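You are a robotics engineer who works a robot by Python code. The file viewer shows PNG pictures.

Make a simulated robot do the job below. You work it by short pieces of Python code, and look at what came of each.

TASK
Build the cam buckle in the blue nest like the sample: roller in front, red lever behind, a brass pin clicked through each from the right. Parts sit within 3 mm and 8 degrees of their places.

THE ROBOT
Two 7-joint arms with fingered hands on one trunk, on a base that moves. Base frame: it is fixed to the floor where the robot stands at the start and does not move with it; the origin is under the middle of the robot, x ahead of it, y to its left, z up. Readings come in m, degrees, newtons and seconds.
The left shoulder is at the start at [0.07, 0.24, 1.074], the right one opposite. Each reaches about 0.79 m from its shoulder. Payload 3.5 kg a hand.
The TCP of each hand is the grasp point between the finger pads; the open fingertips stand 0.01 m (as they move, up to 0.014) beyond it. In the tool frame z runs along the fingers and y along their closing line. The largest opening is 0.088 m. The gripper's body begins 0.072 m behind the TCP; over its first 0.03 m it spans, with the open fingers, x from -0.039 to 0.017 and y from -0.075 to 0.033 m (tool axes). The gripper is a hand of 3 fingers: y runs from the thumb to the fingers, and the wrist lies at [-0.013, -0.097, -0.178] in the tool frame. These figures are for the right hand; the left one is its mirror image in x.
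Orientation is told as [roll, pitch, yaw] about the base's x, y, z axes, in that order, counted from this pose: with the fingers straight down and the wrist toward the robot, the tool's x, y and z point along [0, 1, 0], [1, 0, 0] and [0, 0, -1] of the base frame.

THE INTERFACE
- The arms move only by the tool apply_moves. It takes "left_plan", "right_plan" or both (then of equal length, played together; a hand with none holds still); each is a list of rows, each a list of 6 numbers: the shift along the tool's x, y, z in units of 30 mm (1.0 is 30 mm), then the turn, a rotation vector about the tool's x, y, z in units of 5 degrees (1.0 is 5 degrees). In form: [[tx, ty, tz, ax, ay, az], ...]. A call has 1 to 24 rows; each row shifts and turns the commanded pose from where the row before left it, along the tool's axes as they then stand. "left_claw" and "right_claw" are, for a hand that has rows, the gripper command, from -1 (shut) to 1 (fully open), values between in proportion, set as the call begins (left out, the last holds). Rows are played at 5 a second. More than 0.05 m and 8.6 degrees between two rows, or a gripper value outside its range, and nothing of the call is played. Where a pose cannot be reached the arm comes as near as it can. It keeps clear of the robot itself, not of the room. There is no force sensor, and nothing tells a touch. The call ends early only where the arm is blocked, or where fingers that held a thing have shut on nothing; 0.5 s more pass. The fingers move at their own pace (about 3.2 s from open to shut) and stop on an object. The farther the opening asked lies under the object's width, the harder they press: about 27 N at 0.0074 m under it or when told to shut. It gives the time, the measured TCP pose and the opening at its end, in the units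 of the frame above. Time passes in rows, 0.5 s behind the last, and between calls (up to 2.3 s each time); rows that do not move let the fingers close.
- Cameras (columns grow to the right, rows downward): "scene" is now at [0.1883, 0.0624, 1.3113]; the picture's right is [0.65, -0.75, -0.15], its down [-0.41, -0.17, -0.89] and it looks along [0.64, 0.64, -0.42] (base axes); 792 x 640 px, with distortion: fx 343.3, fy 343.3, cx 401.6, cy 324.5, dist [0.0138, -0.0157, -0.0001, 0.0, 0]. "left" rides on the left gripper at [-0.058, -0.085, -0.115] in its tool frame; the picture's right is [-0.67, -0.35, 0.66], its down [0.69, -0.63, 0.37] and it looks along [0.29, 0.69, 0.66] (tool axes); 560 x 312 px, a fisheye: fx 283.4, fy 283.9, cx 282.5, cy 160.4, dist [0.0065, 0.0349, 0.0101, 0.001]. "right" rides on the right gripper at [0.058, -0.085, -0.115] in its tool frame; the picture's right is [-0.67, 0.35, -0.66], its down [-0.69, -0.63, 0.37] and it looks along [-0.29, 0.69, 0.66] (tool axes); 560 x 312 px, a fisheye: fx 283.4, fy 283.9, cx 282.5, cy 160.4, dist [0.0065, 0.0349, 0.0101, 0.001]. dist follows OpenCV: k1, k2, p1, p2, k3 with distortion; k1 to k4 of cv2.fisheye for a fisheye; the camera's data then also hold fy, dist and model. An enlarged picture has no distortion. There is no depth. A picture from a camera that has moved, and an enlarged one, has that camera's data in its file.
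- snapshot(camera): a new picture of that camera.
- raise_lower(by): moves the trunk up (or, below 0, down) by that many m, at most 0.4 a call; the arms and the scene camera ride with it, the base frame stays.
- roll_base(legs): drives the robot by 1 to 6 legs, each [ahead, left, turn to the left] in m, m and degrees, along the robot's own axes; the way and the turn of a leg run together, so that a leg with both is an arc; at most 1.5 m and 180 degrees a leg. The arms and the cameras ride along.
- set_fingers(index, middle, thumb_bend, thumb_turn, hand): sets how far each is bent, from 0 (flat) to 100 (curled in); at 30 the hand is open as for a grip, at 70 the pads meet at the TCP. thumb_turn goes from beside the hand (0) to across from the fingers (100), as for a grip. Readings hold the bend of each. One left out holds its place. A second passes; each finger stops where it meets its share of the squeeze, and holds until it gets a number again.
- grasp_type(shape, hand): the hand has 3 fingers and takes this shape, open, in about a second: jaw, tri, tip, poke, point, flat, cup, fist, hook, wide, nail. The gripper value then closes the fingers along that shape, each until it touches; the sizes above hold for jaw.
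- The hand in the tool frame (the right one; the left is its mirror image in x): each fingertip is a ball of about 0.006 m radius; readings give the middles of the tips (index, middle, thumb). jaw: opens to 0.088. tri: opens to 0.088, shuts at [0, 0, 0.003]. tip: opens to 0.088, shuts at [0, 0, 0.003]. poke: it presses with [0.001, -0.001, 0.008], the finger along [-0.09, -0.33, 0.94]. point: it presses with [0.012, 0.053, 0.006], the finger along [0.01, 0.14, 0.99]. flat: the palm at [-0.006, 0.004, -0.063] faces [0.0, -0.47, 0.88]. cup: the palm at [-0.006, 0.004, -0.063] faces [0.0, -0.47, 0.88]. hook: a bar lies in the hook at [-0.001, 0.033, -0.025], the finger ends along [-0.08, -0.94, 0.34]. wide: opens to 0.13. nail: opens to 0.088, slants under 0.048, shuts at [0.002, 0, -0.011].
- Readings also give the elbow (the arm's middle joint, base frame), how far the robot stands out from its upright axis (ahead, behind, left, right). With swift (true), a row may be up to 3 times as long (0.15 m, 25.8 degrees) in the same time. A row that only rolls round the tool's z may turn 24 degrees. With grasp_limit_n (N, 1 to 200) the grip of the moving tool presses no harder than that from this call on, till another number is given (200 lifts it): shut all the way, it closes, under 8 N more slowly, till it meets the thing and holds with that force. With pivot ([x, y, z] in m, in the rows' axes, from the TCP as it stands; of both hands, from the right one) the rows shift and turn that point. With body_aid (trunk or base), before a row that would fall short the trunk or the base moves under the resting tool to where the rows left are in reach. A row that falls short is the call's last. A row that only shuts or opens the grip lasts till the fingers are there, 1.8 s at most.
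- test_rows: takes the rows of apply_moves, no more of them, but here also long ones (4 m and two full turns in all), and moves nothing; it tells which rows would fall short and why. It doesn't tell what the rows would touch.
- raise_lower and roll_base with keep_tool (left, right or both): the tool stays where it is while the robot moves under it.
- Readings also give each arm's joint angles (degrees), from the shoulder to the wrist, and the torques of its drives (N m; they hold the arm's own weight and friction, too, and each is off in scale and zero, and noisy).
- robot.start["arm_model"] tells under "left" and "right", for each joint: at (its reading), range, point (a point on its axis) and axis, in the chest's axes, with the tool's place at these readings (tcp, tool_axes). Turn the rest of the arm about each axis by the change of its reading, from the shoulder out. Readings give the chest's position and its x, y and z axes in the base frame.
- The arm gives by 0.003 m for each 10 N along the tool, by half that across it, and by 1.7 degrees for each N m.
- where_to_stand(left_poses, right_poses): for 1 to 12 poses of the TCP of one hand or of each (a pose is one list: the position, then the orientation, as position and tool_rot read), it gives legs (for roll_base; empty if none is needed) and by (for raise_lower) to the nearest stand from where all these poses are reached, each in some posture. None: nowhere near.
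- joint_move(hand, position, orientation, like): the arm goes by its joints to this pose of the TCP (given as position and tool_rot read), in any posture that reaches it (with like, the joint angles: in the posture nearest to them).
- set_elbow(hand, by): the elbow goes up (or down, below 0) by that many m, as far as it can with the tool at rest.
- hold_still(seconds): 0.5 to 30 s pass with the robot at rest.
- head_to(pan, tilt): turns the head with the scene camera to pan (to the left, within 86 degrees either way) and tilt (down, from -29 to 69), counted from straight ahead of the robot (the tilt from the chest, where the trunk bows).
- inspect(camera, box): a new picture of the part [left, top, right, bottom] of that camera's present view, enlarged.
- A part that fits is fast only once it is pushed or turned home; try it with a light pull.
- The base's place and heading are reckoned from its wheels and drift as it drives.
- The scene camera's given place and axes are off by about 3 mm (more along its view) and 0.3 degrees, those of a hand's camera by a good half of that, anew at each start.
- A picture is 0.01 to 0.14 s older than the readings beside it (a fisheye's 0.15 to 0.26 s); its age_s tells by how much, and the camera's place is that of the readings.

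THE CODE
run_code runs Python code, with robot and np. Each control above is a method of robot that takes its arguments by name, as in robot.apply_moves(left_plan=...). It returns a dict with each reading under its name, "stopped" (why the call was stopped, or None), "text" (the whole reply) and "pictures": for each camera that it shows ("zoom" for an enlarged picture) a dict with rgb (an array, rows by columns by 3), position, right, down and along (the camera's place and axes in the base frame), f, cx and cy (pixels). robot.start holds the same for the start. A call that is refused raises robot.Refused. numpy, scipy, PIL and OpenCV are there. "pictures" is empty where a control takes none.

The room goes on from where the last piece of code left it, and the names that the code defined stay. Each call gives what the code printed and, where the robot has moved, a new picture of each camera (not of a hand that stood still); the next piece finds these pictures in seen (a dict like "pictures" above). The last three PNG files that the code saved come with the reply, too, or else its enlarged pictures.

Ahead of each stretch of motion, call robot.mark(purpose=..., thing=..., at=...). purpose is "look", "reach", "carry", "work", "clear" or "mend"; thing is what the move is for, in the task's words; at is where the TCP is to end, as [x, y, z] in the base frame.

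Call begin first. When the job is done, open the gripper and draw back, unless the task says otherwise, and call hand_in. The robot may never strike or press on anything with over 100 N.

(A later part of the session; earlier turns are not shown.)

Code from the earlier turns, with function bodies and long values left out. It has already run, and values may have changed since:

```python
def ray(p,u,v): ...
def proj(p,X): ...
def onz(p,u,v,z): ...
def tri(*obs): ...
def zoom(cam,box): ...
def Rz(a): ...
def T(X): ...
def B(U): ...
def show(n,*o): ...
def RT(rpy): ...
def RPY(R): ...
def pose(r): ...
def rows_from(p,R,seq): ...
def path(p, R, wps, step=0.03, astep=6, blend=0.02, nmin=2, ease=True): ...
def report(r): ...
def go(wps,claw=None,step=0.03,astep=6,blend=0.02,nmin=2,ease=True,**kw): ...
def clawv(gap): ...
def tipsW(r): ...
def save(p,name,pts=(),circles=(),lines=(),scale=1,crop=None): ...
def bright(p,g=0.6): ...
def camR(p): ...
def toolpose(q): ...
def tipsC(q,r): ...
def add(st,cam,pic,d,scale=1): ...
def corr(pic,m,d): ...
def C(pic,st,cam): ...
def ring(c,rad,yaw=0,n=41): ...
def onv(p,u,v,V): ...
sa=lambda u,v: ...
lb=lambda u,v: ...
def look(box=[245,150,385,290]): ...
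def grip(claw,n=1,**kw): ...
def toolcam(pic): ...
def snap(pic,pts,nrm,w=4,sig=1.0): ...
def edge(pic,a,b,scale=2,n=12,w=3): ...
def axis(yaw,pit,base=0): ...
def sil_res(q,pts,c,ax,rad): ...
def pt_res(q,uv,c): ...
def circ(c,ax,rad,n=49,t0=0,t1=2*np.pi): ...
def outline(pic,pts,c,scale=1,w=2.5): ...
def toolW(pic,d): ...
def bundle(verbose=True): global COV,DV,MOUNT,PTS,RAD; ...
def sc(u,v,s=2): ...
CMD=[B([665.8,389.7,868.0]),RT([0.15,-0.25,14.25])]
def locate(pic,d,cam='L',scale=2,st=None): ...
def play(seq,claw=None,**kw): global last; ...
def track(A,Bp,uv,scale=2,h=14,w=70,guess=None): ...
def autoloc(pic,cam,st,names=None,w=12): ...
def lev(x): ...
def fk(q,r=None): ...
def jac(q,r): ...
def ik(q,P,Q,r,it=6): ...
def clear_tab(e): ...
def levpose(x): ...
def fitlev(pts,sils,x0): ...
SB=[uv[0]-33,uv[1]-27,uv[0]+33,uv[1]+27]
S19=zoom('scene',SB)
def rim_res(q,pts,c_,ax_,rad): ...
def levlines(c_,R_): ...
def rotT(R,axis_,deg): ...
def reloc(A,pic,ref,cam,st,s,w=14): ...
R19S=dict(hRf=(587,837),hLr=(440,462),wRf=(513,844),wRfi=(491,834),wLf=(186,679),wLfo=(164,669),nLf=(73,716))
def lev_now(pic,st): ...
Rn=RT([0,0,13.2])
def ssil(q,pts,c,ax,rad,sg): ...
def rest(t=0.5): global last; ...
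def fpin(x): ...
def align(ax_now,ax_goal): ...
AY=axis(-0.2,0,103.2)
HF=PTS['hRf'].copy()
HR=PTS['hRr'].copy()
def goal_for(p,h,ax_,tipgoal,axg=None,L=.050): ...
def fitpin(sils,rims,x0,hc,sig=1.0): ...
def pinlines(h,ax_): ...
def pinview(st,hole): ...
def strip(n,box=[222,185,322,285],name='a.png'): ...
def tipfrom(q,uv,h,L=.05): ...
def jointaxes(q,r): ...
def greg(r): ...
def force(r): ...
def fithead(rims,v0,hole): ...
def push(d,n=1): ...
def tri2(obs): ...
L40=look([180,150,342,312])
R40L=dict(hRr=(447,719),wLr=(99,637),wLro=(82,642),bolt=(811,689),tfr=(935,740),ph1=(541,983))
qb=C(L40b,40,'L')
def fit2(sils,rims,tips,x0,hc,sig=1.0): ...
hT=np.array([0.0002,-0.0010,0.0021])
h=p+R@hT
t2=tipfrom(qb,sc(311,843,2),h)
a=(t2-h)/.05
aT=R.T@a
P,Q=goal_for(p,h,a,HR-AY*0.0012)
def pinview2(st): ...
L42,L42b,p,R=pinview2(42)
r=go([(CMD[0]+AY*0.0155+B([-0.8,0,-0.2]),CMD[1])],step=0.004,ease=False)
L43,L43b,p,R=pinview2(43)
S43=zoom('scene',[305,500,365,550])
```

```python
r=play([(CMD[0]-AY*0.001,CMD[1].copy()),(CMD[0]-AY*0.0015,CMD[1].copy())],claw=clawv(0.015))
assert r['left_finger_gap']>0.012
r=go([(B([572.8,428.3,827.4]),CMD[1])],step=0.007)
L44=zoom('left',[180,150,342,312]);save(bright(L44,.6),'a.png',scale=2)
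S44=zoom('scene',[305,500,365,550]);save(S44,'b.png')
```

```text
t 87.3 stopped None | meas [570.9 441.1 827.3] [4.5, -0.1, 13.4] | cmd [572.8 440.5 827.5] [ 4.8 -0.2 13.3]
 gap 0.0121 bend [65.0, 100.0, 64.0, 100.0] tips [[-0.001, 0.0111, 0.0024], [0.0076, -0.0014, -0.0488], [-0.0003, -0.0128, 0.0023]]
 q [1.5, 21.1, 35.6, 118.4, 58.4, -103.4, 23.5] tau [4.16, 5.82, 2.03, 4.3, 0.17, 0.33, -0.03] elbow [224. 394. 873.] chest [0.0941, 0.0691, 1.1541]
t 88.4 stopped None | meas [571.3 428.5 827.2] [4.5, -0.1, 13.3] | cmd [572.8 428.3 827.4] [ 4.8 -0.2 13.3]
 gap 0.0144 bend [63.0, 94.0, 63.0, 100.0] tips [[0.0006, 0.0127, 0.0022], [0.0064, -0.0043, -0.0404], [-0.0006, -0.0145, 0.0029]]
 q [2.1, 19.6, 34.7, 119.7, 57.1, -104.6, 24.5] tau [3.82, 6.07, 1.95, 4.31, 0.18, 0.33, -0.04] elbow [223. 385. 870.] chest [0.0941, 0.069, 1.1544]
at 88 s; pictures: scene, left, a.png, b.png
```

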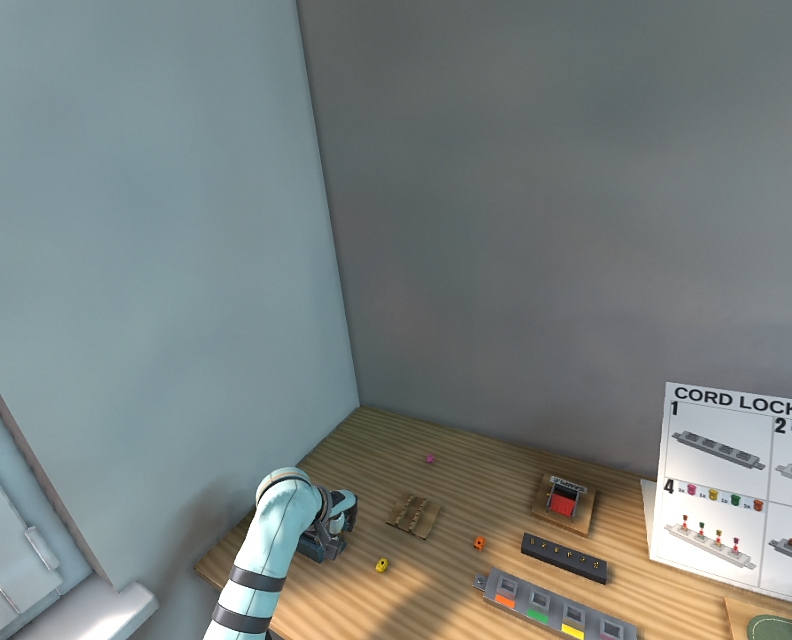

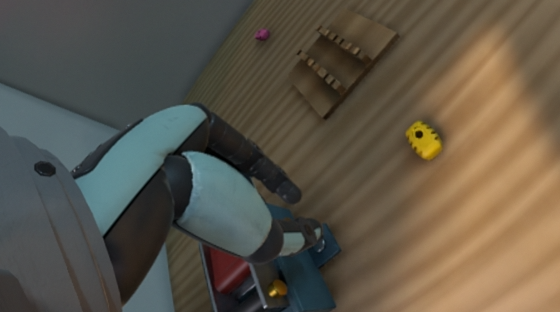

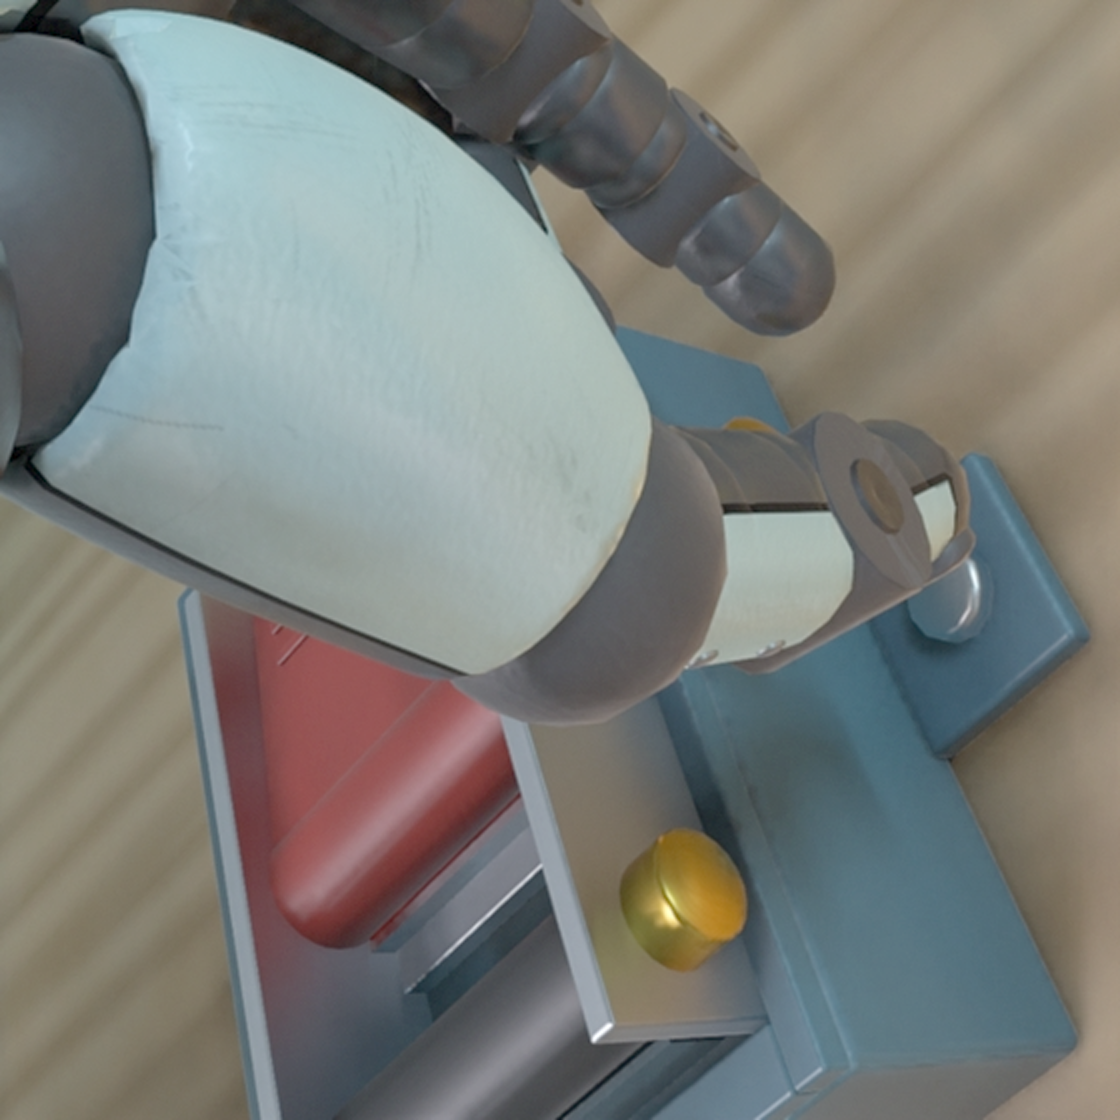

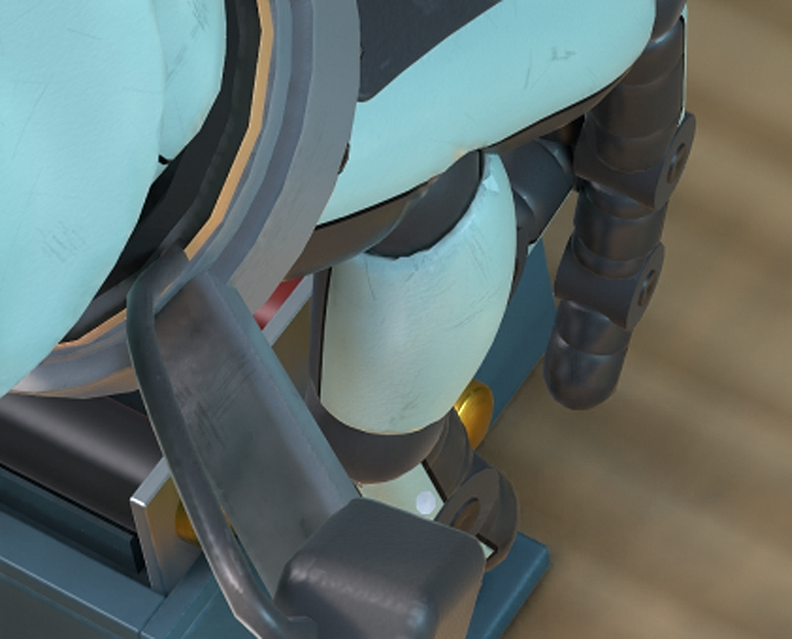

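```python
robot.mark(purpose='work',thing='brass pin through the red lever',at=list(map(float,B([572.6,460,828]))))
r=grip(-1,grasp_limit_n=5)
assert r['left_finger_gap']<0.002
r=go([(B([572.8,447,827.3]),CMD[1])],step=0.003,ease=False)
print('F',force(r))
L45=zoom('left',[180,150,342,312]);save(bright(L45,.6),'a.png',scale=2)
S45=zoom('scene',[305,500,365,550]);save(S45,'b.png')
```

```text
t 89.5 stopped None | meas [571.3 428.6 827.1] [4.5, -0.1, 13.3] | cmd [572.8 428.3 827.4] [ 4.8 -0.2 13.3]
 gap 0.0 bend [70.0, 93.0, 70.0, 100.0] tips [[-0.0009, 0.0036, 0.0034], [0.0068, -0.0036, -0.0393], [-0.0003, -0.0063, 0.0031]]
 q [2.1, 19.6, 34.7, 119.7, 57.1, -104.6, 24.5] tau [4.17, 5.62, 1.93, 4.45, 0.16, 0.35, -0.04] elbow [223. 385. 870.] chest [0.0941, 0.069, 1.1544]
t 91.4 stopped None | meas [571.6 444.7 828.1] [4.5, -0.2, 13.1] | cmd [572.8 447.  827.3] [ 4.8 -0.2 13.3]
 gap 0.0 bend [70.0, 98.0, 70.0, 100.0] tips [[-0.0027, 0.0018, 0.0034], [0.0065, -0.0033, -0.0469], [-0.0024, -0.0074, 0.003]]
 q [1.7, 21.4, 36.4, 117.7, 59.1, -103.5, 22.6] tau [2.14, 8.53, 5.15, 3.35, -1.66, -0.62, -0.32] elbow [225. 394. 874.] chest [0.094, 0.0678, 1.1541]
F [-1.2  8.9 -0.3]
at 91 s; pictures: scene, left, a.png, b.png
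```

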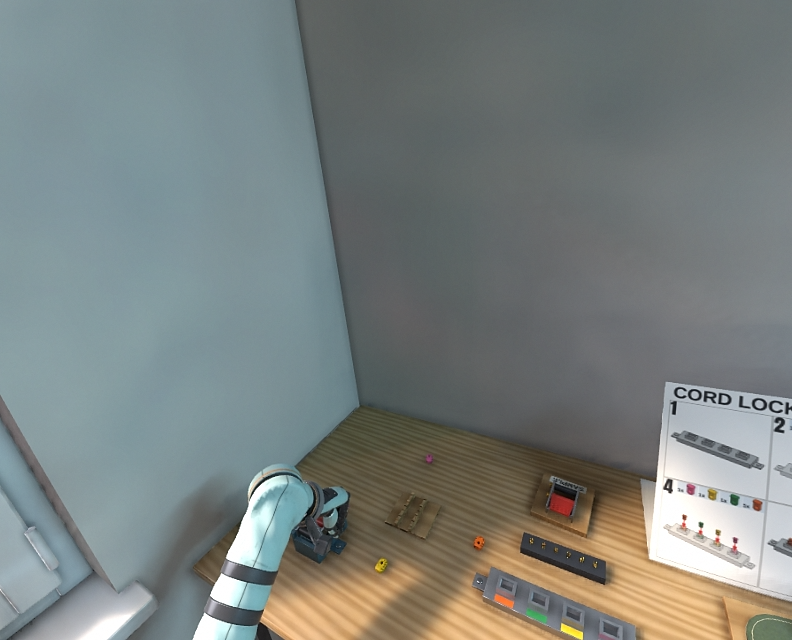

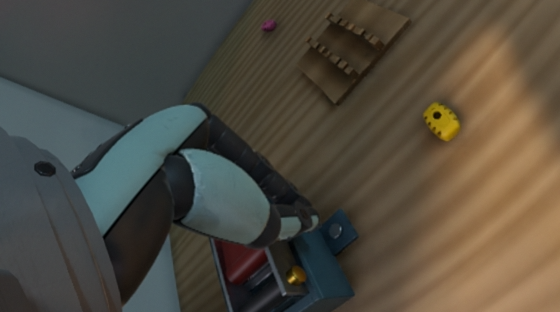

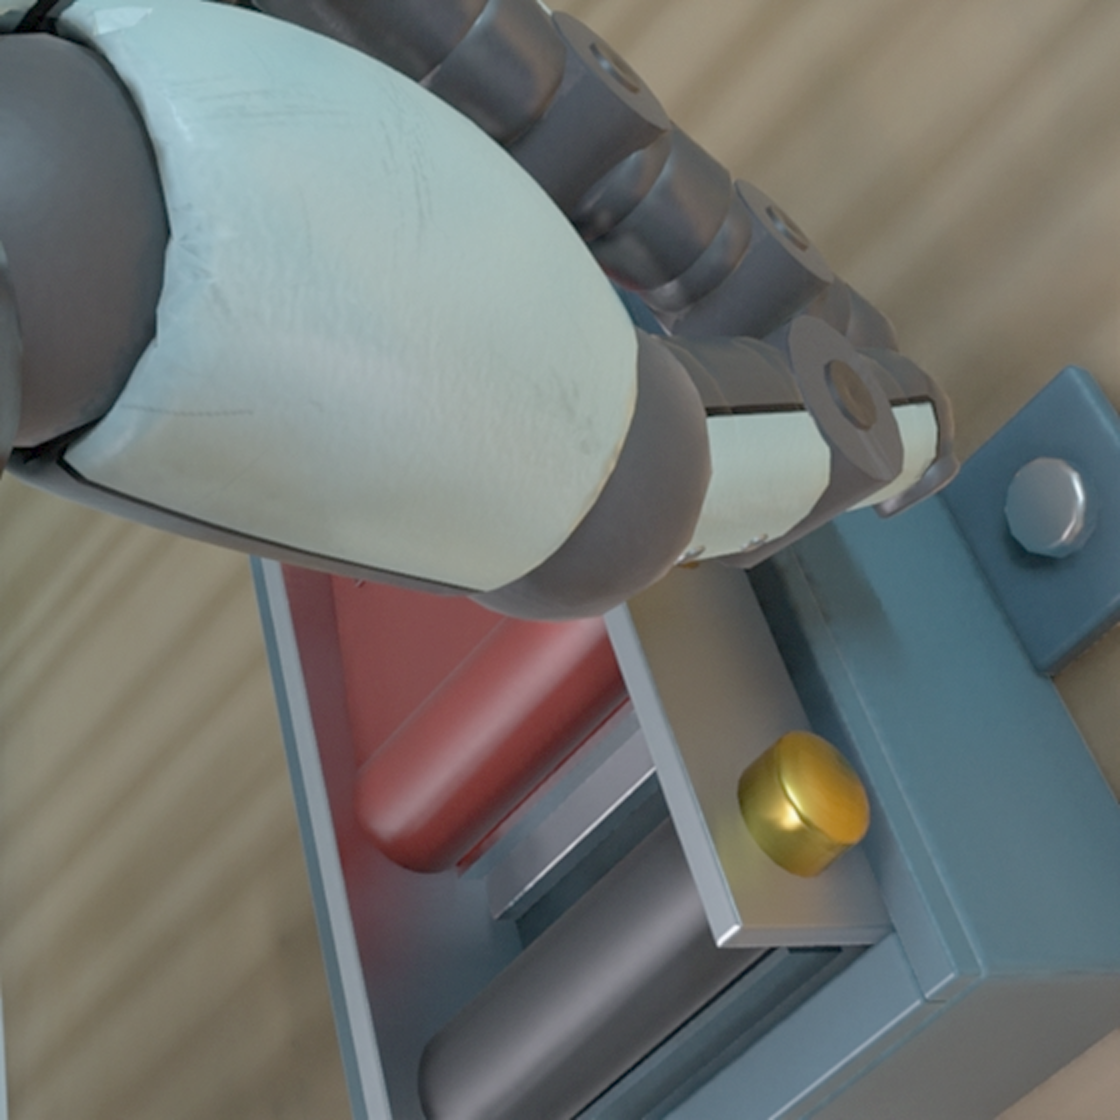

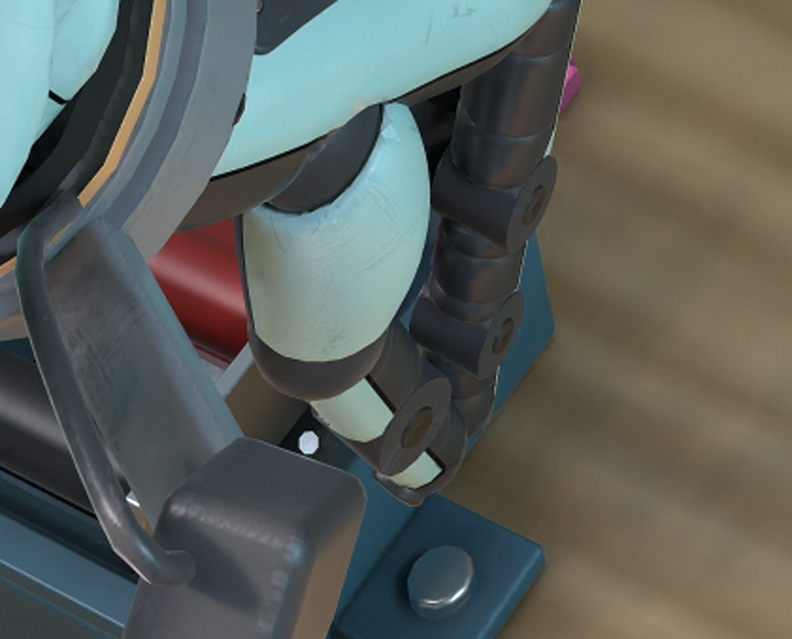

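```python
r=go([(B([573.6,463.8,827.9]),CMD[1])],step=0.003,ease=False)
F=force(r);print('F',F)
if F[1]<16:
    r=push(2.7,2)
L46=zoom('left',[200,150,362,312]);save(bright(L46,.6),'a.png',scale=2)
S46=zoom('scene',[295,500,355,550]);save(S46,'b.png')
```

```text
t 93.1 stopped None | meas [571.3 459.6 829.7] [4.5, -0.1, 13.0] | cmd [573.6 463.8 827.9] [ 4.8 -0.2 13.3]
 gap 0.0 bend [70.0, 99.0, 70.0, 100.0] tips [[-0.0027, 0.0018, 0.0034], [0.007, -0.003, -0.048], [-0.0014, -0.0079, 0.0041]]
 q [1.4, 23.0, 38.1, 115.6, 60.9, -102.5, 20.8] tau [1.11, 10.6, 7.35, 2.68, -2.44, -0.65, -0.53] elbow [222. 405. 881.] chest [0.0952, 0.0673, 1.1534]
F [ 0.  13.5  0.7]
t 93.9 stopped None | meas [571.8 460.  829.5] [4.4, -0.2, 13.0] | cmd [573.6 466.5 827.9] [ 4.8 -0.2 13.3]
 gap 0.0 bend [70.0, 99.0, 70.0, 100.0] tips [[-0.0019, 0.0007, 0.0033], [0.007, -0.003, -0.048], [-0.0025, -0.0076, 0.004]]
 q [1.4, 23.2, 38.2, 115.2, 61.0, -102.1, 20.5] tau [0.75, 11.54, 8.95, 1.94, -3.48, -1.02, -0.71] elbow [222. 405. 881.] chest [0.0938, 0.0658, 1.1524]
F [ 0.9 18.7 -0.2] tips [[-0.0019, 0.0007, 0.0033], [0.007, -0.003, -0.048], [-0.0025, -0.0076, 0.004]] cmd [573.6 466.5 827.9]
at 94 s; pictures: scene, left, a.png, b.png
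```

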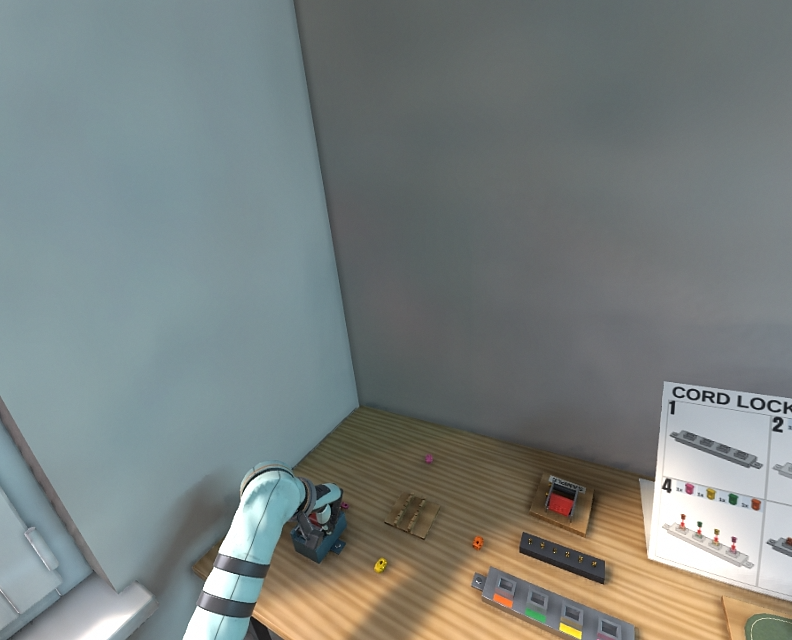

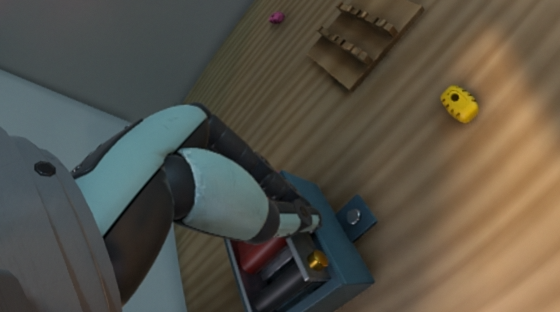

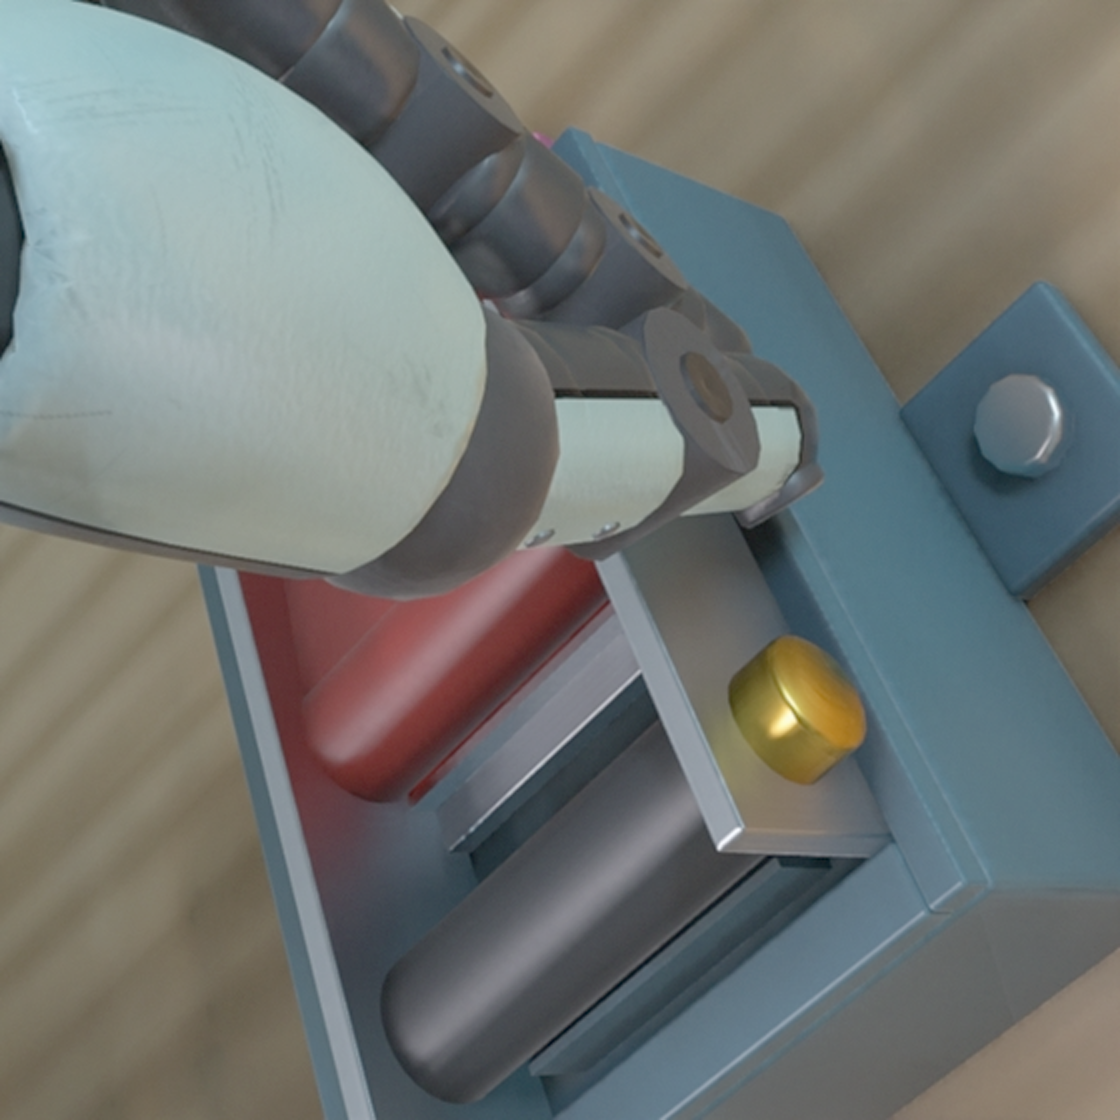

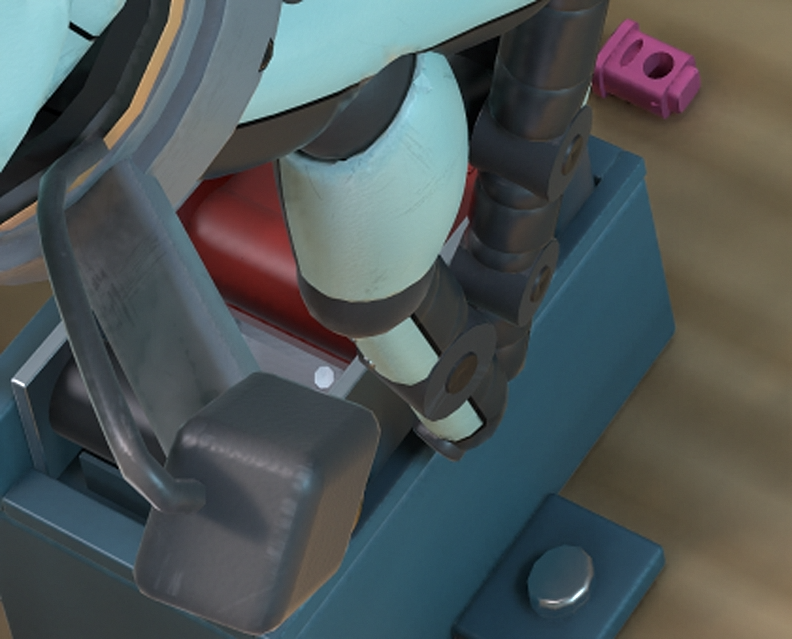

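```python
robot.mark(purpose='work',thing='light pull on the brass pin through the red lever',at=list(map(float,B([572,457.5,828]))))
r=go([(B([573.2,459.0,827.9]),CMD[1])],step=0.005,ease=False);print(force(r))
r=play([(B([573.2,459.0,827.9]),CMD[1]),(B([573.2,459.6,827.9]),CMD[1]),(B([573.2,460.8,827.9]),CMD[1])],claw=clawv(0.0135));print(force(r))
L47=zoom('left',[200,150,362,312]);save(bright(L47,.6),'a.png',scale=2)
S47=zoom('scene',[295,500,355,550]);save(S47,'b.png')
```

```text
t 94.7 stopped None | meas [571.4 459.9 829.4] [4.7, 0.0, 13.3] | cmd [573.2 459.  827.9] [ 4.8 -0.2 13.3]
 gap 0.0 bend [70.0, 99.0, 70.0, 100.0] tips [[-0.0043, 0.0005, 0.003], [0.007, -0.003, -0.048], [-0.0019, -0.0053, 0.0037]]
 q [1.3, 22.8, 37.7, 116.2, 60.4, -102.7, 21.3] tau [3.4, 7.82, 3.33, 3.56, -0.56, 0.05, -0.17] elbow [223. 402. 878.] chest [0.0937, 0.0684, 1.1533]
[ 0.7  3.7 -1.2]
t 96.4 stopped None | meas [571.1 461.4 828.7] [4.7, 0.1, 13.3] | cmd [573.2 460.8 827.9] [ 4.8 -0.2 13.3]
 gap 0.0128 bend [63.0, 93.0, 64.0, 100.0] tips [[0.0004, 0.0124, 0.0034], [0.0078, -0.003, -0.038], [0.0004, -0.0135, 0.0037]]
 q [1.3, 23.0, 37.8, 115.9, 60.4, -102.5, 21.0] tau [3.37, 7.09, 2.55, 4.23, 0.06, 0.29, -0.09] elbow [226. 405. 877.] chest [0.0939, 0.0686, 1.1533]
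[-0.3  0.6 -0. ]
at 96 s; pictures: scene, right, left, a.png, b.png
```

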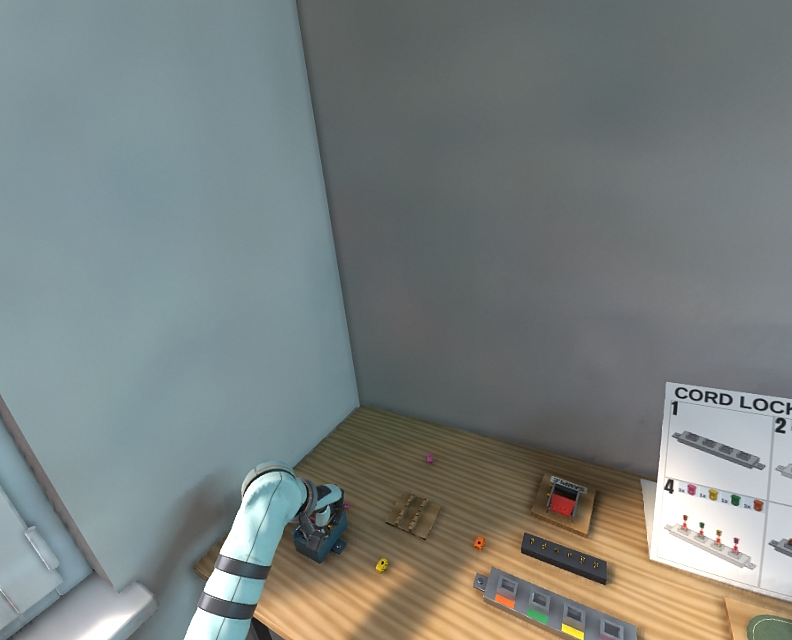

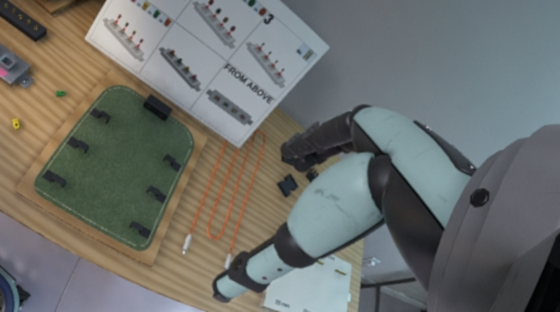

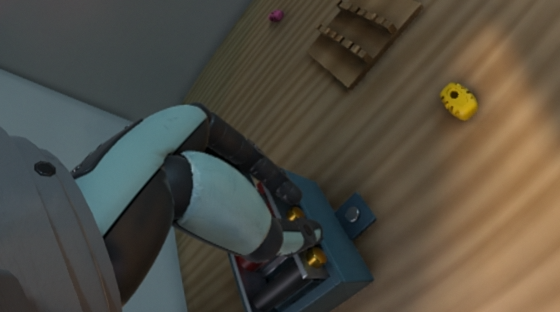

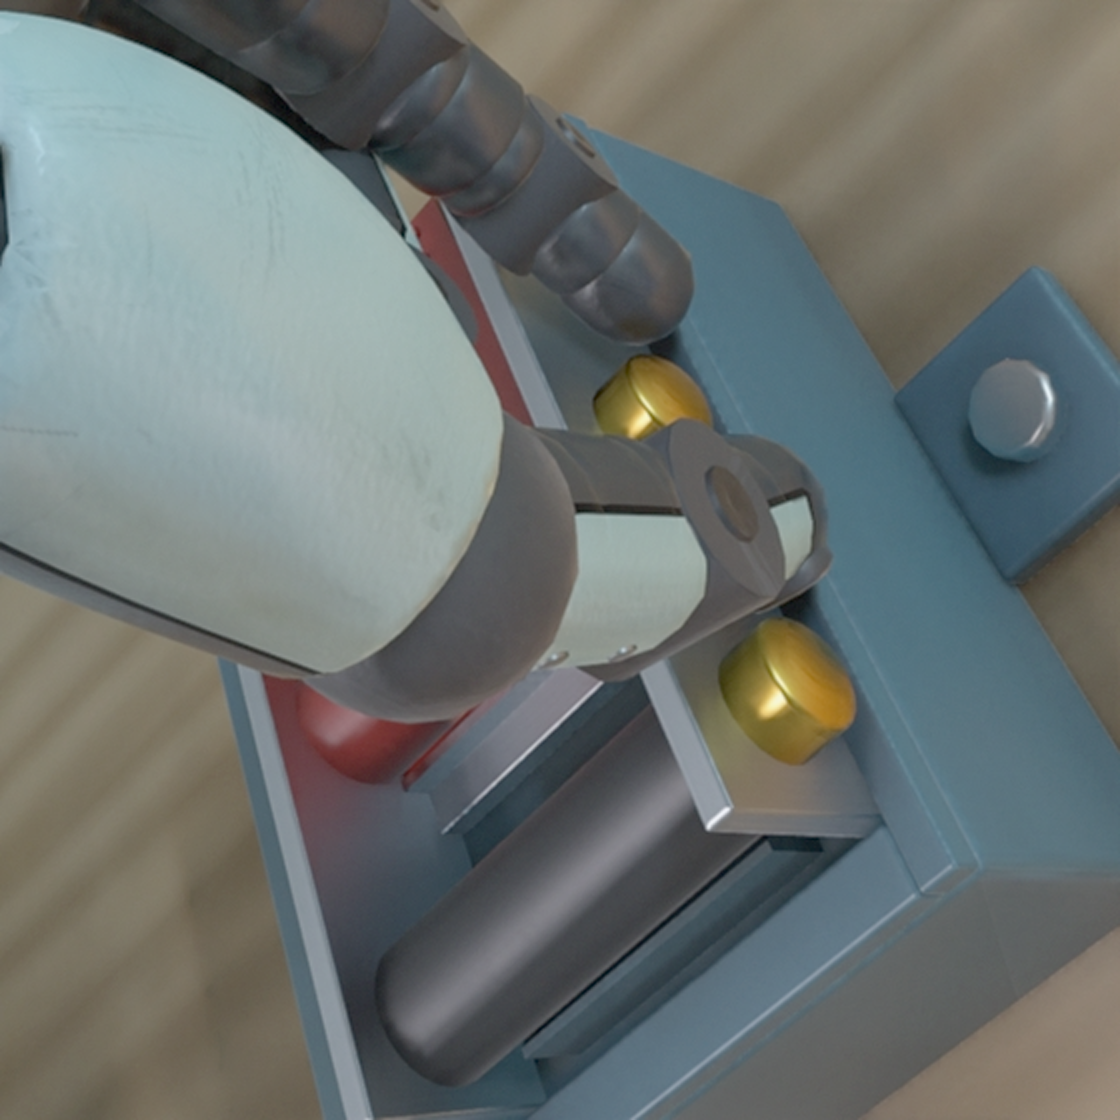

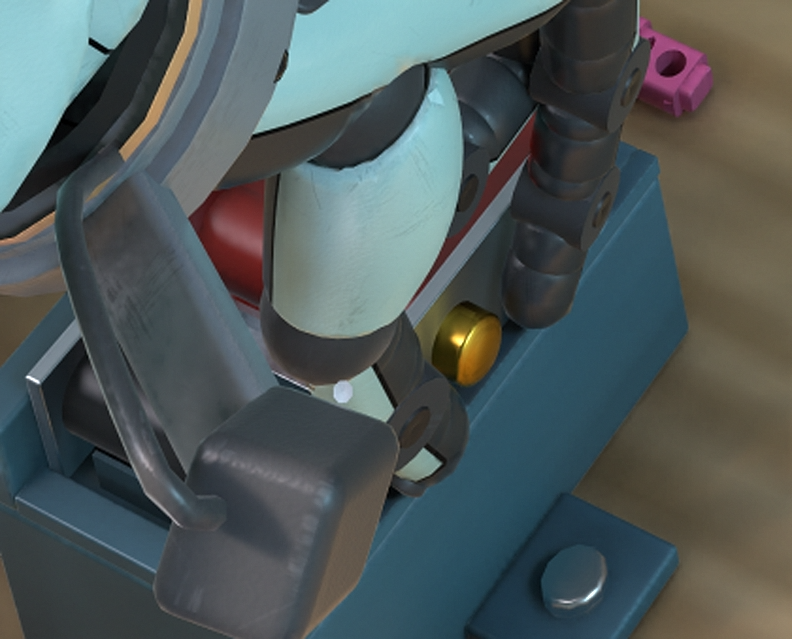

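```python
r=grip(-1,grasp_limit_n=8);print(force(r))
if r['left_finger_gap']>0.002:
    r=push(-3.5,2)
L48=zoom('left',[200,150,362,312]);save(bright(L48,.6),'a.png',scale=2)
S48=zoom('scene',[295,500,355,550]);save(S48,'b.png')
```

```text
t 97.7 stopped None | meas [571.1 459.1 827.7] [4.8, -0.1, 13.2] | cmd [573.2 460.8 827.9] [ 4.8 -0.2 13.3]
 gap 0.0028 bend [70.0, 97.0, 71.0, 100.0] tips [[-0.0021, 0.0054, 0.003], [0.0082, -0.003, -0.044], [-0.0026, -0.0047, 0.0023]]
 q [1.3, 23.0, 37.7, 115.9, 60.4, -102.4, 21.1] tau [3.42, 7.7, 4.16, 4.07, -0.98, -0.14, -0.18] elbow [226. 405. 877.] chest [0.0944, 0.0679, 1.1532]
[-0.4  5.5  0.4]
t 98.6 stopped None | meas [572.1 457.9 828. ] [4.8, -0.1, 13.2] | cmd [573.2 457.3 827.9] [ 4.8 -0.2 13.3]
 gap 0.0 bend [68.0, 94.0, 70.0, 100.0] tips [[-0.0009, 0.0055, 0.0038], [0.0081, -0.0027, -0.041], [-0.0006, -0.0052, 0.0028]]
 q [1.3, 22.8, 37.5, 116.3, 60.1, -102.7, 21.5] tau [3.51, 7.45, 2.85, 3.42, -0.47, 0.0, -0.11] elbow [224. 402. 878.] chest [0.0941, 0.0682, 1.1532]
F [ 0.6  3.  -2.2] tips [[-0.0009, 0.0055, 0.0038], [0.0081, -0.0027, -0.041], [-0.0006, -0.0052, 0.0028]] cmd [573.2 457.3 827.9]
at 99 s; pictures: scene, left, a.png, b.png
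```

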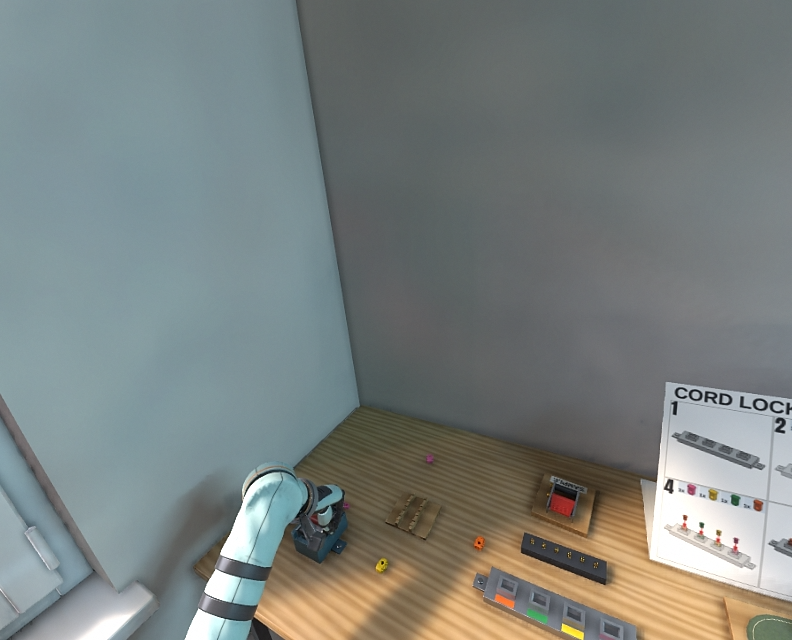

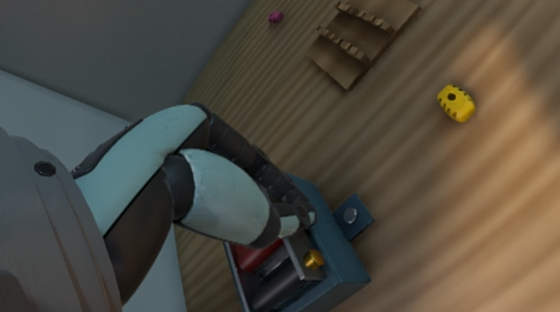

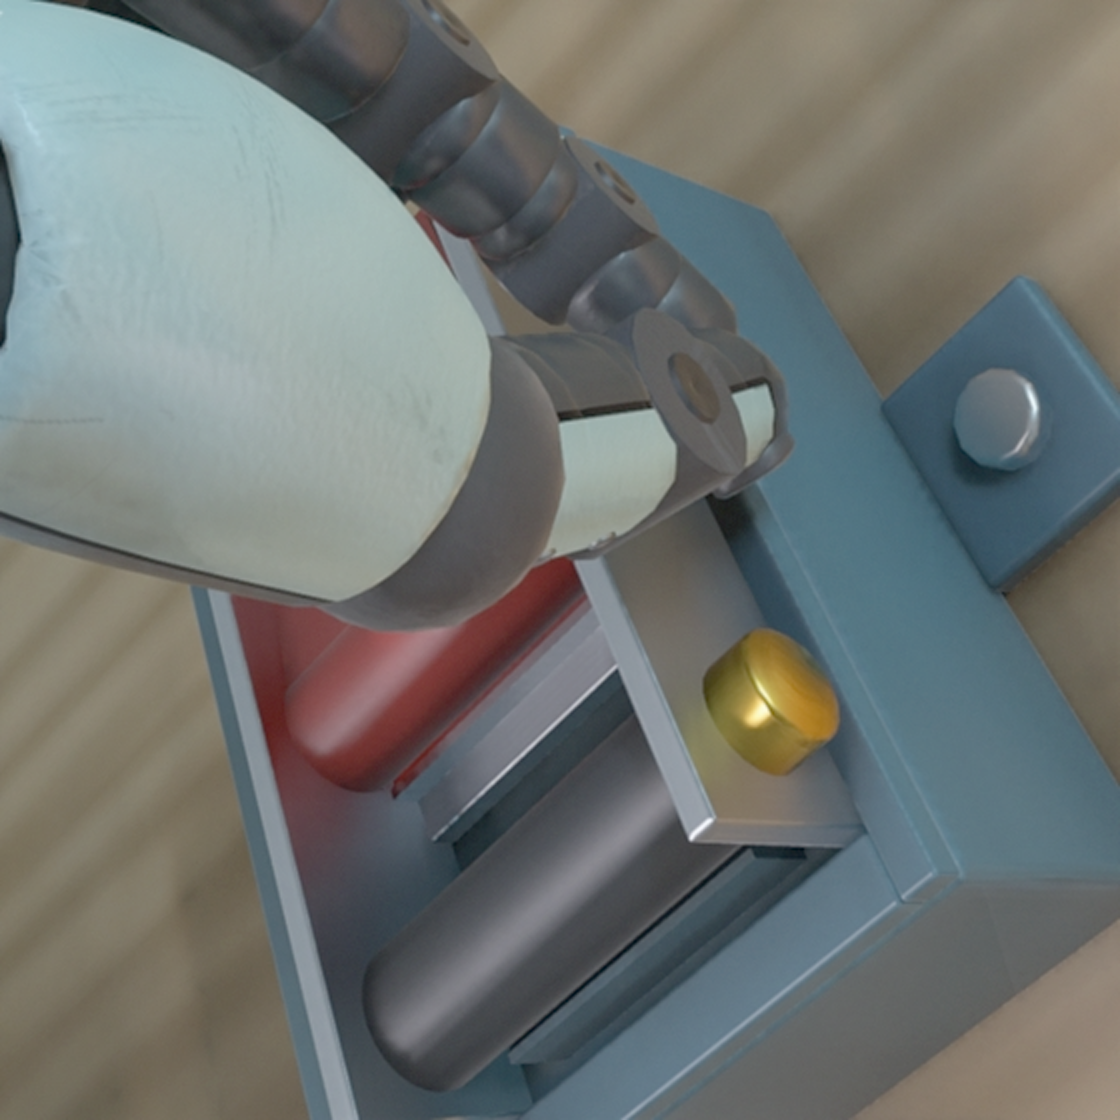

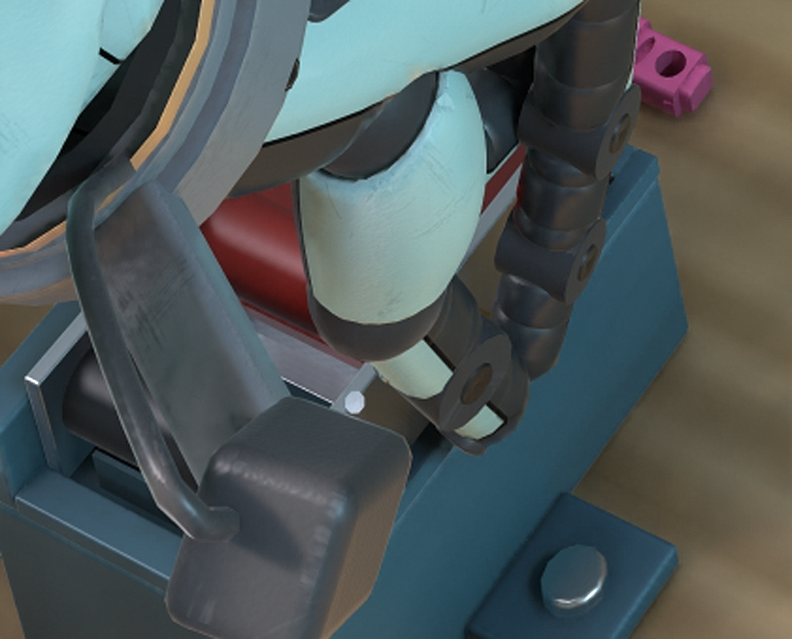

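```python
P=B([560,445,925]);robot.mark(purpose='clear',thing='cam buckle',at=list(map(float,P)))
r=go([(B([573,436,832]),CMD[1]),(P,Rn)],claw=1,step=0.02,blend=0.012,grasp_limit_n=200)
r=rest(1.0)
S49=zoom('scene',SB);reloc(S19,S49,R19S,'S',49,1.5)
S49b=zoom('scene',[288,500,352,552])
ls=pinlines(HF-AY*.0025,AY)[:3]+pinlines(HR-AY*.0025,AY)[:3]
save(bright(C(S49b,49,'S'),.6),'a.png',scale=1.5,lines=ls,pts=[PTS[n] for n in ['wRf','wRr','wLf','wLr']])
save(bright(S49b,.6),'b.png',scale=1.5)
L49=zoom('left',[290,192,410,312]);save(bright(L49,.6),'c.png',scale=2)
```

```text
t 100.6 stopped None | meas [559.2 446.  925.8] [0.1, 0.4, 12.9] | cmd [560. 445. 925.] [ 0.   0.  13.2]
 gap 0.0779 bend [33.0, 93.0, 35.0, 98.0] tips [[0.0002, 0.0462, 0.0029], [0.0079, -0.0034, -0.0398], [0.0002, -0.0494, 0.0012]]
 q [4.1, 33.9, 42.5, 124.6, 85.8, -125.9, 45.6] tau [3.87, 7.65, 2.52, 3.16, 0.08, 0.39, -0.08] elbow [252. 447. 908.] chest [0.0943, 0.0702, 1.1528]
t 101.8 stopped None | meas [559.3 445.9 925.6] [0.0, 0.4, 12.9] | cmd [560. 445. 925.] [ 0.   0.  13.2]
 gap 0.0786 bend [32.0, 93.0, 35.0, 98.0] tips [[0.0002, 0.0462, 0.0029], [0.0079, -0.0034, -0.0398], [0.0002, -0.0494, 0.0012]]
 q [4.1, 33.9, 42.5, 124.6, 85.7, -125.9, 45.5] tau [4.07, 7.81, 2.64, 3.07, 0.13, 0.3, -0.03] elbow [252. 447. 908.] chest [0.0944, 0.0701, 1.1528]
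S ['wRf', 'wRfi', 'wLf', 'wLfo', 'nLf']
view corr [-0.03 -0.24  0.06  0.01  0.01 -0.01] res [ 0.2  0.2  0.9  0.1 -0.9  0.7  0.5  0.7 -0.7 -2.7]
at 104 s; pictures: scene, left, a.png, b.png, c.png
```

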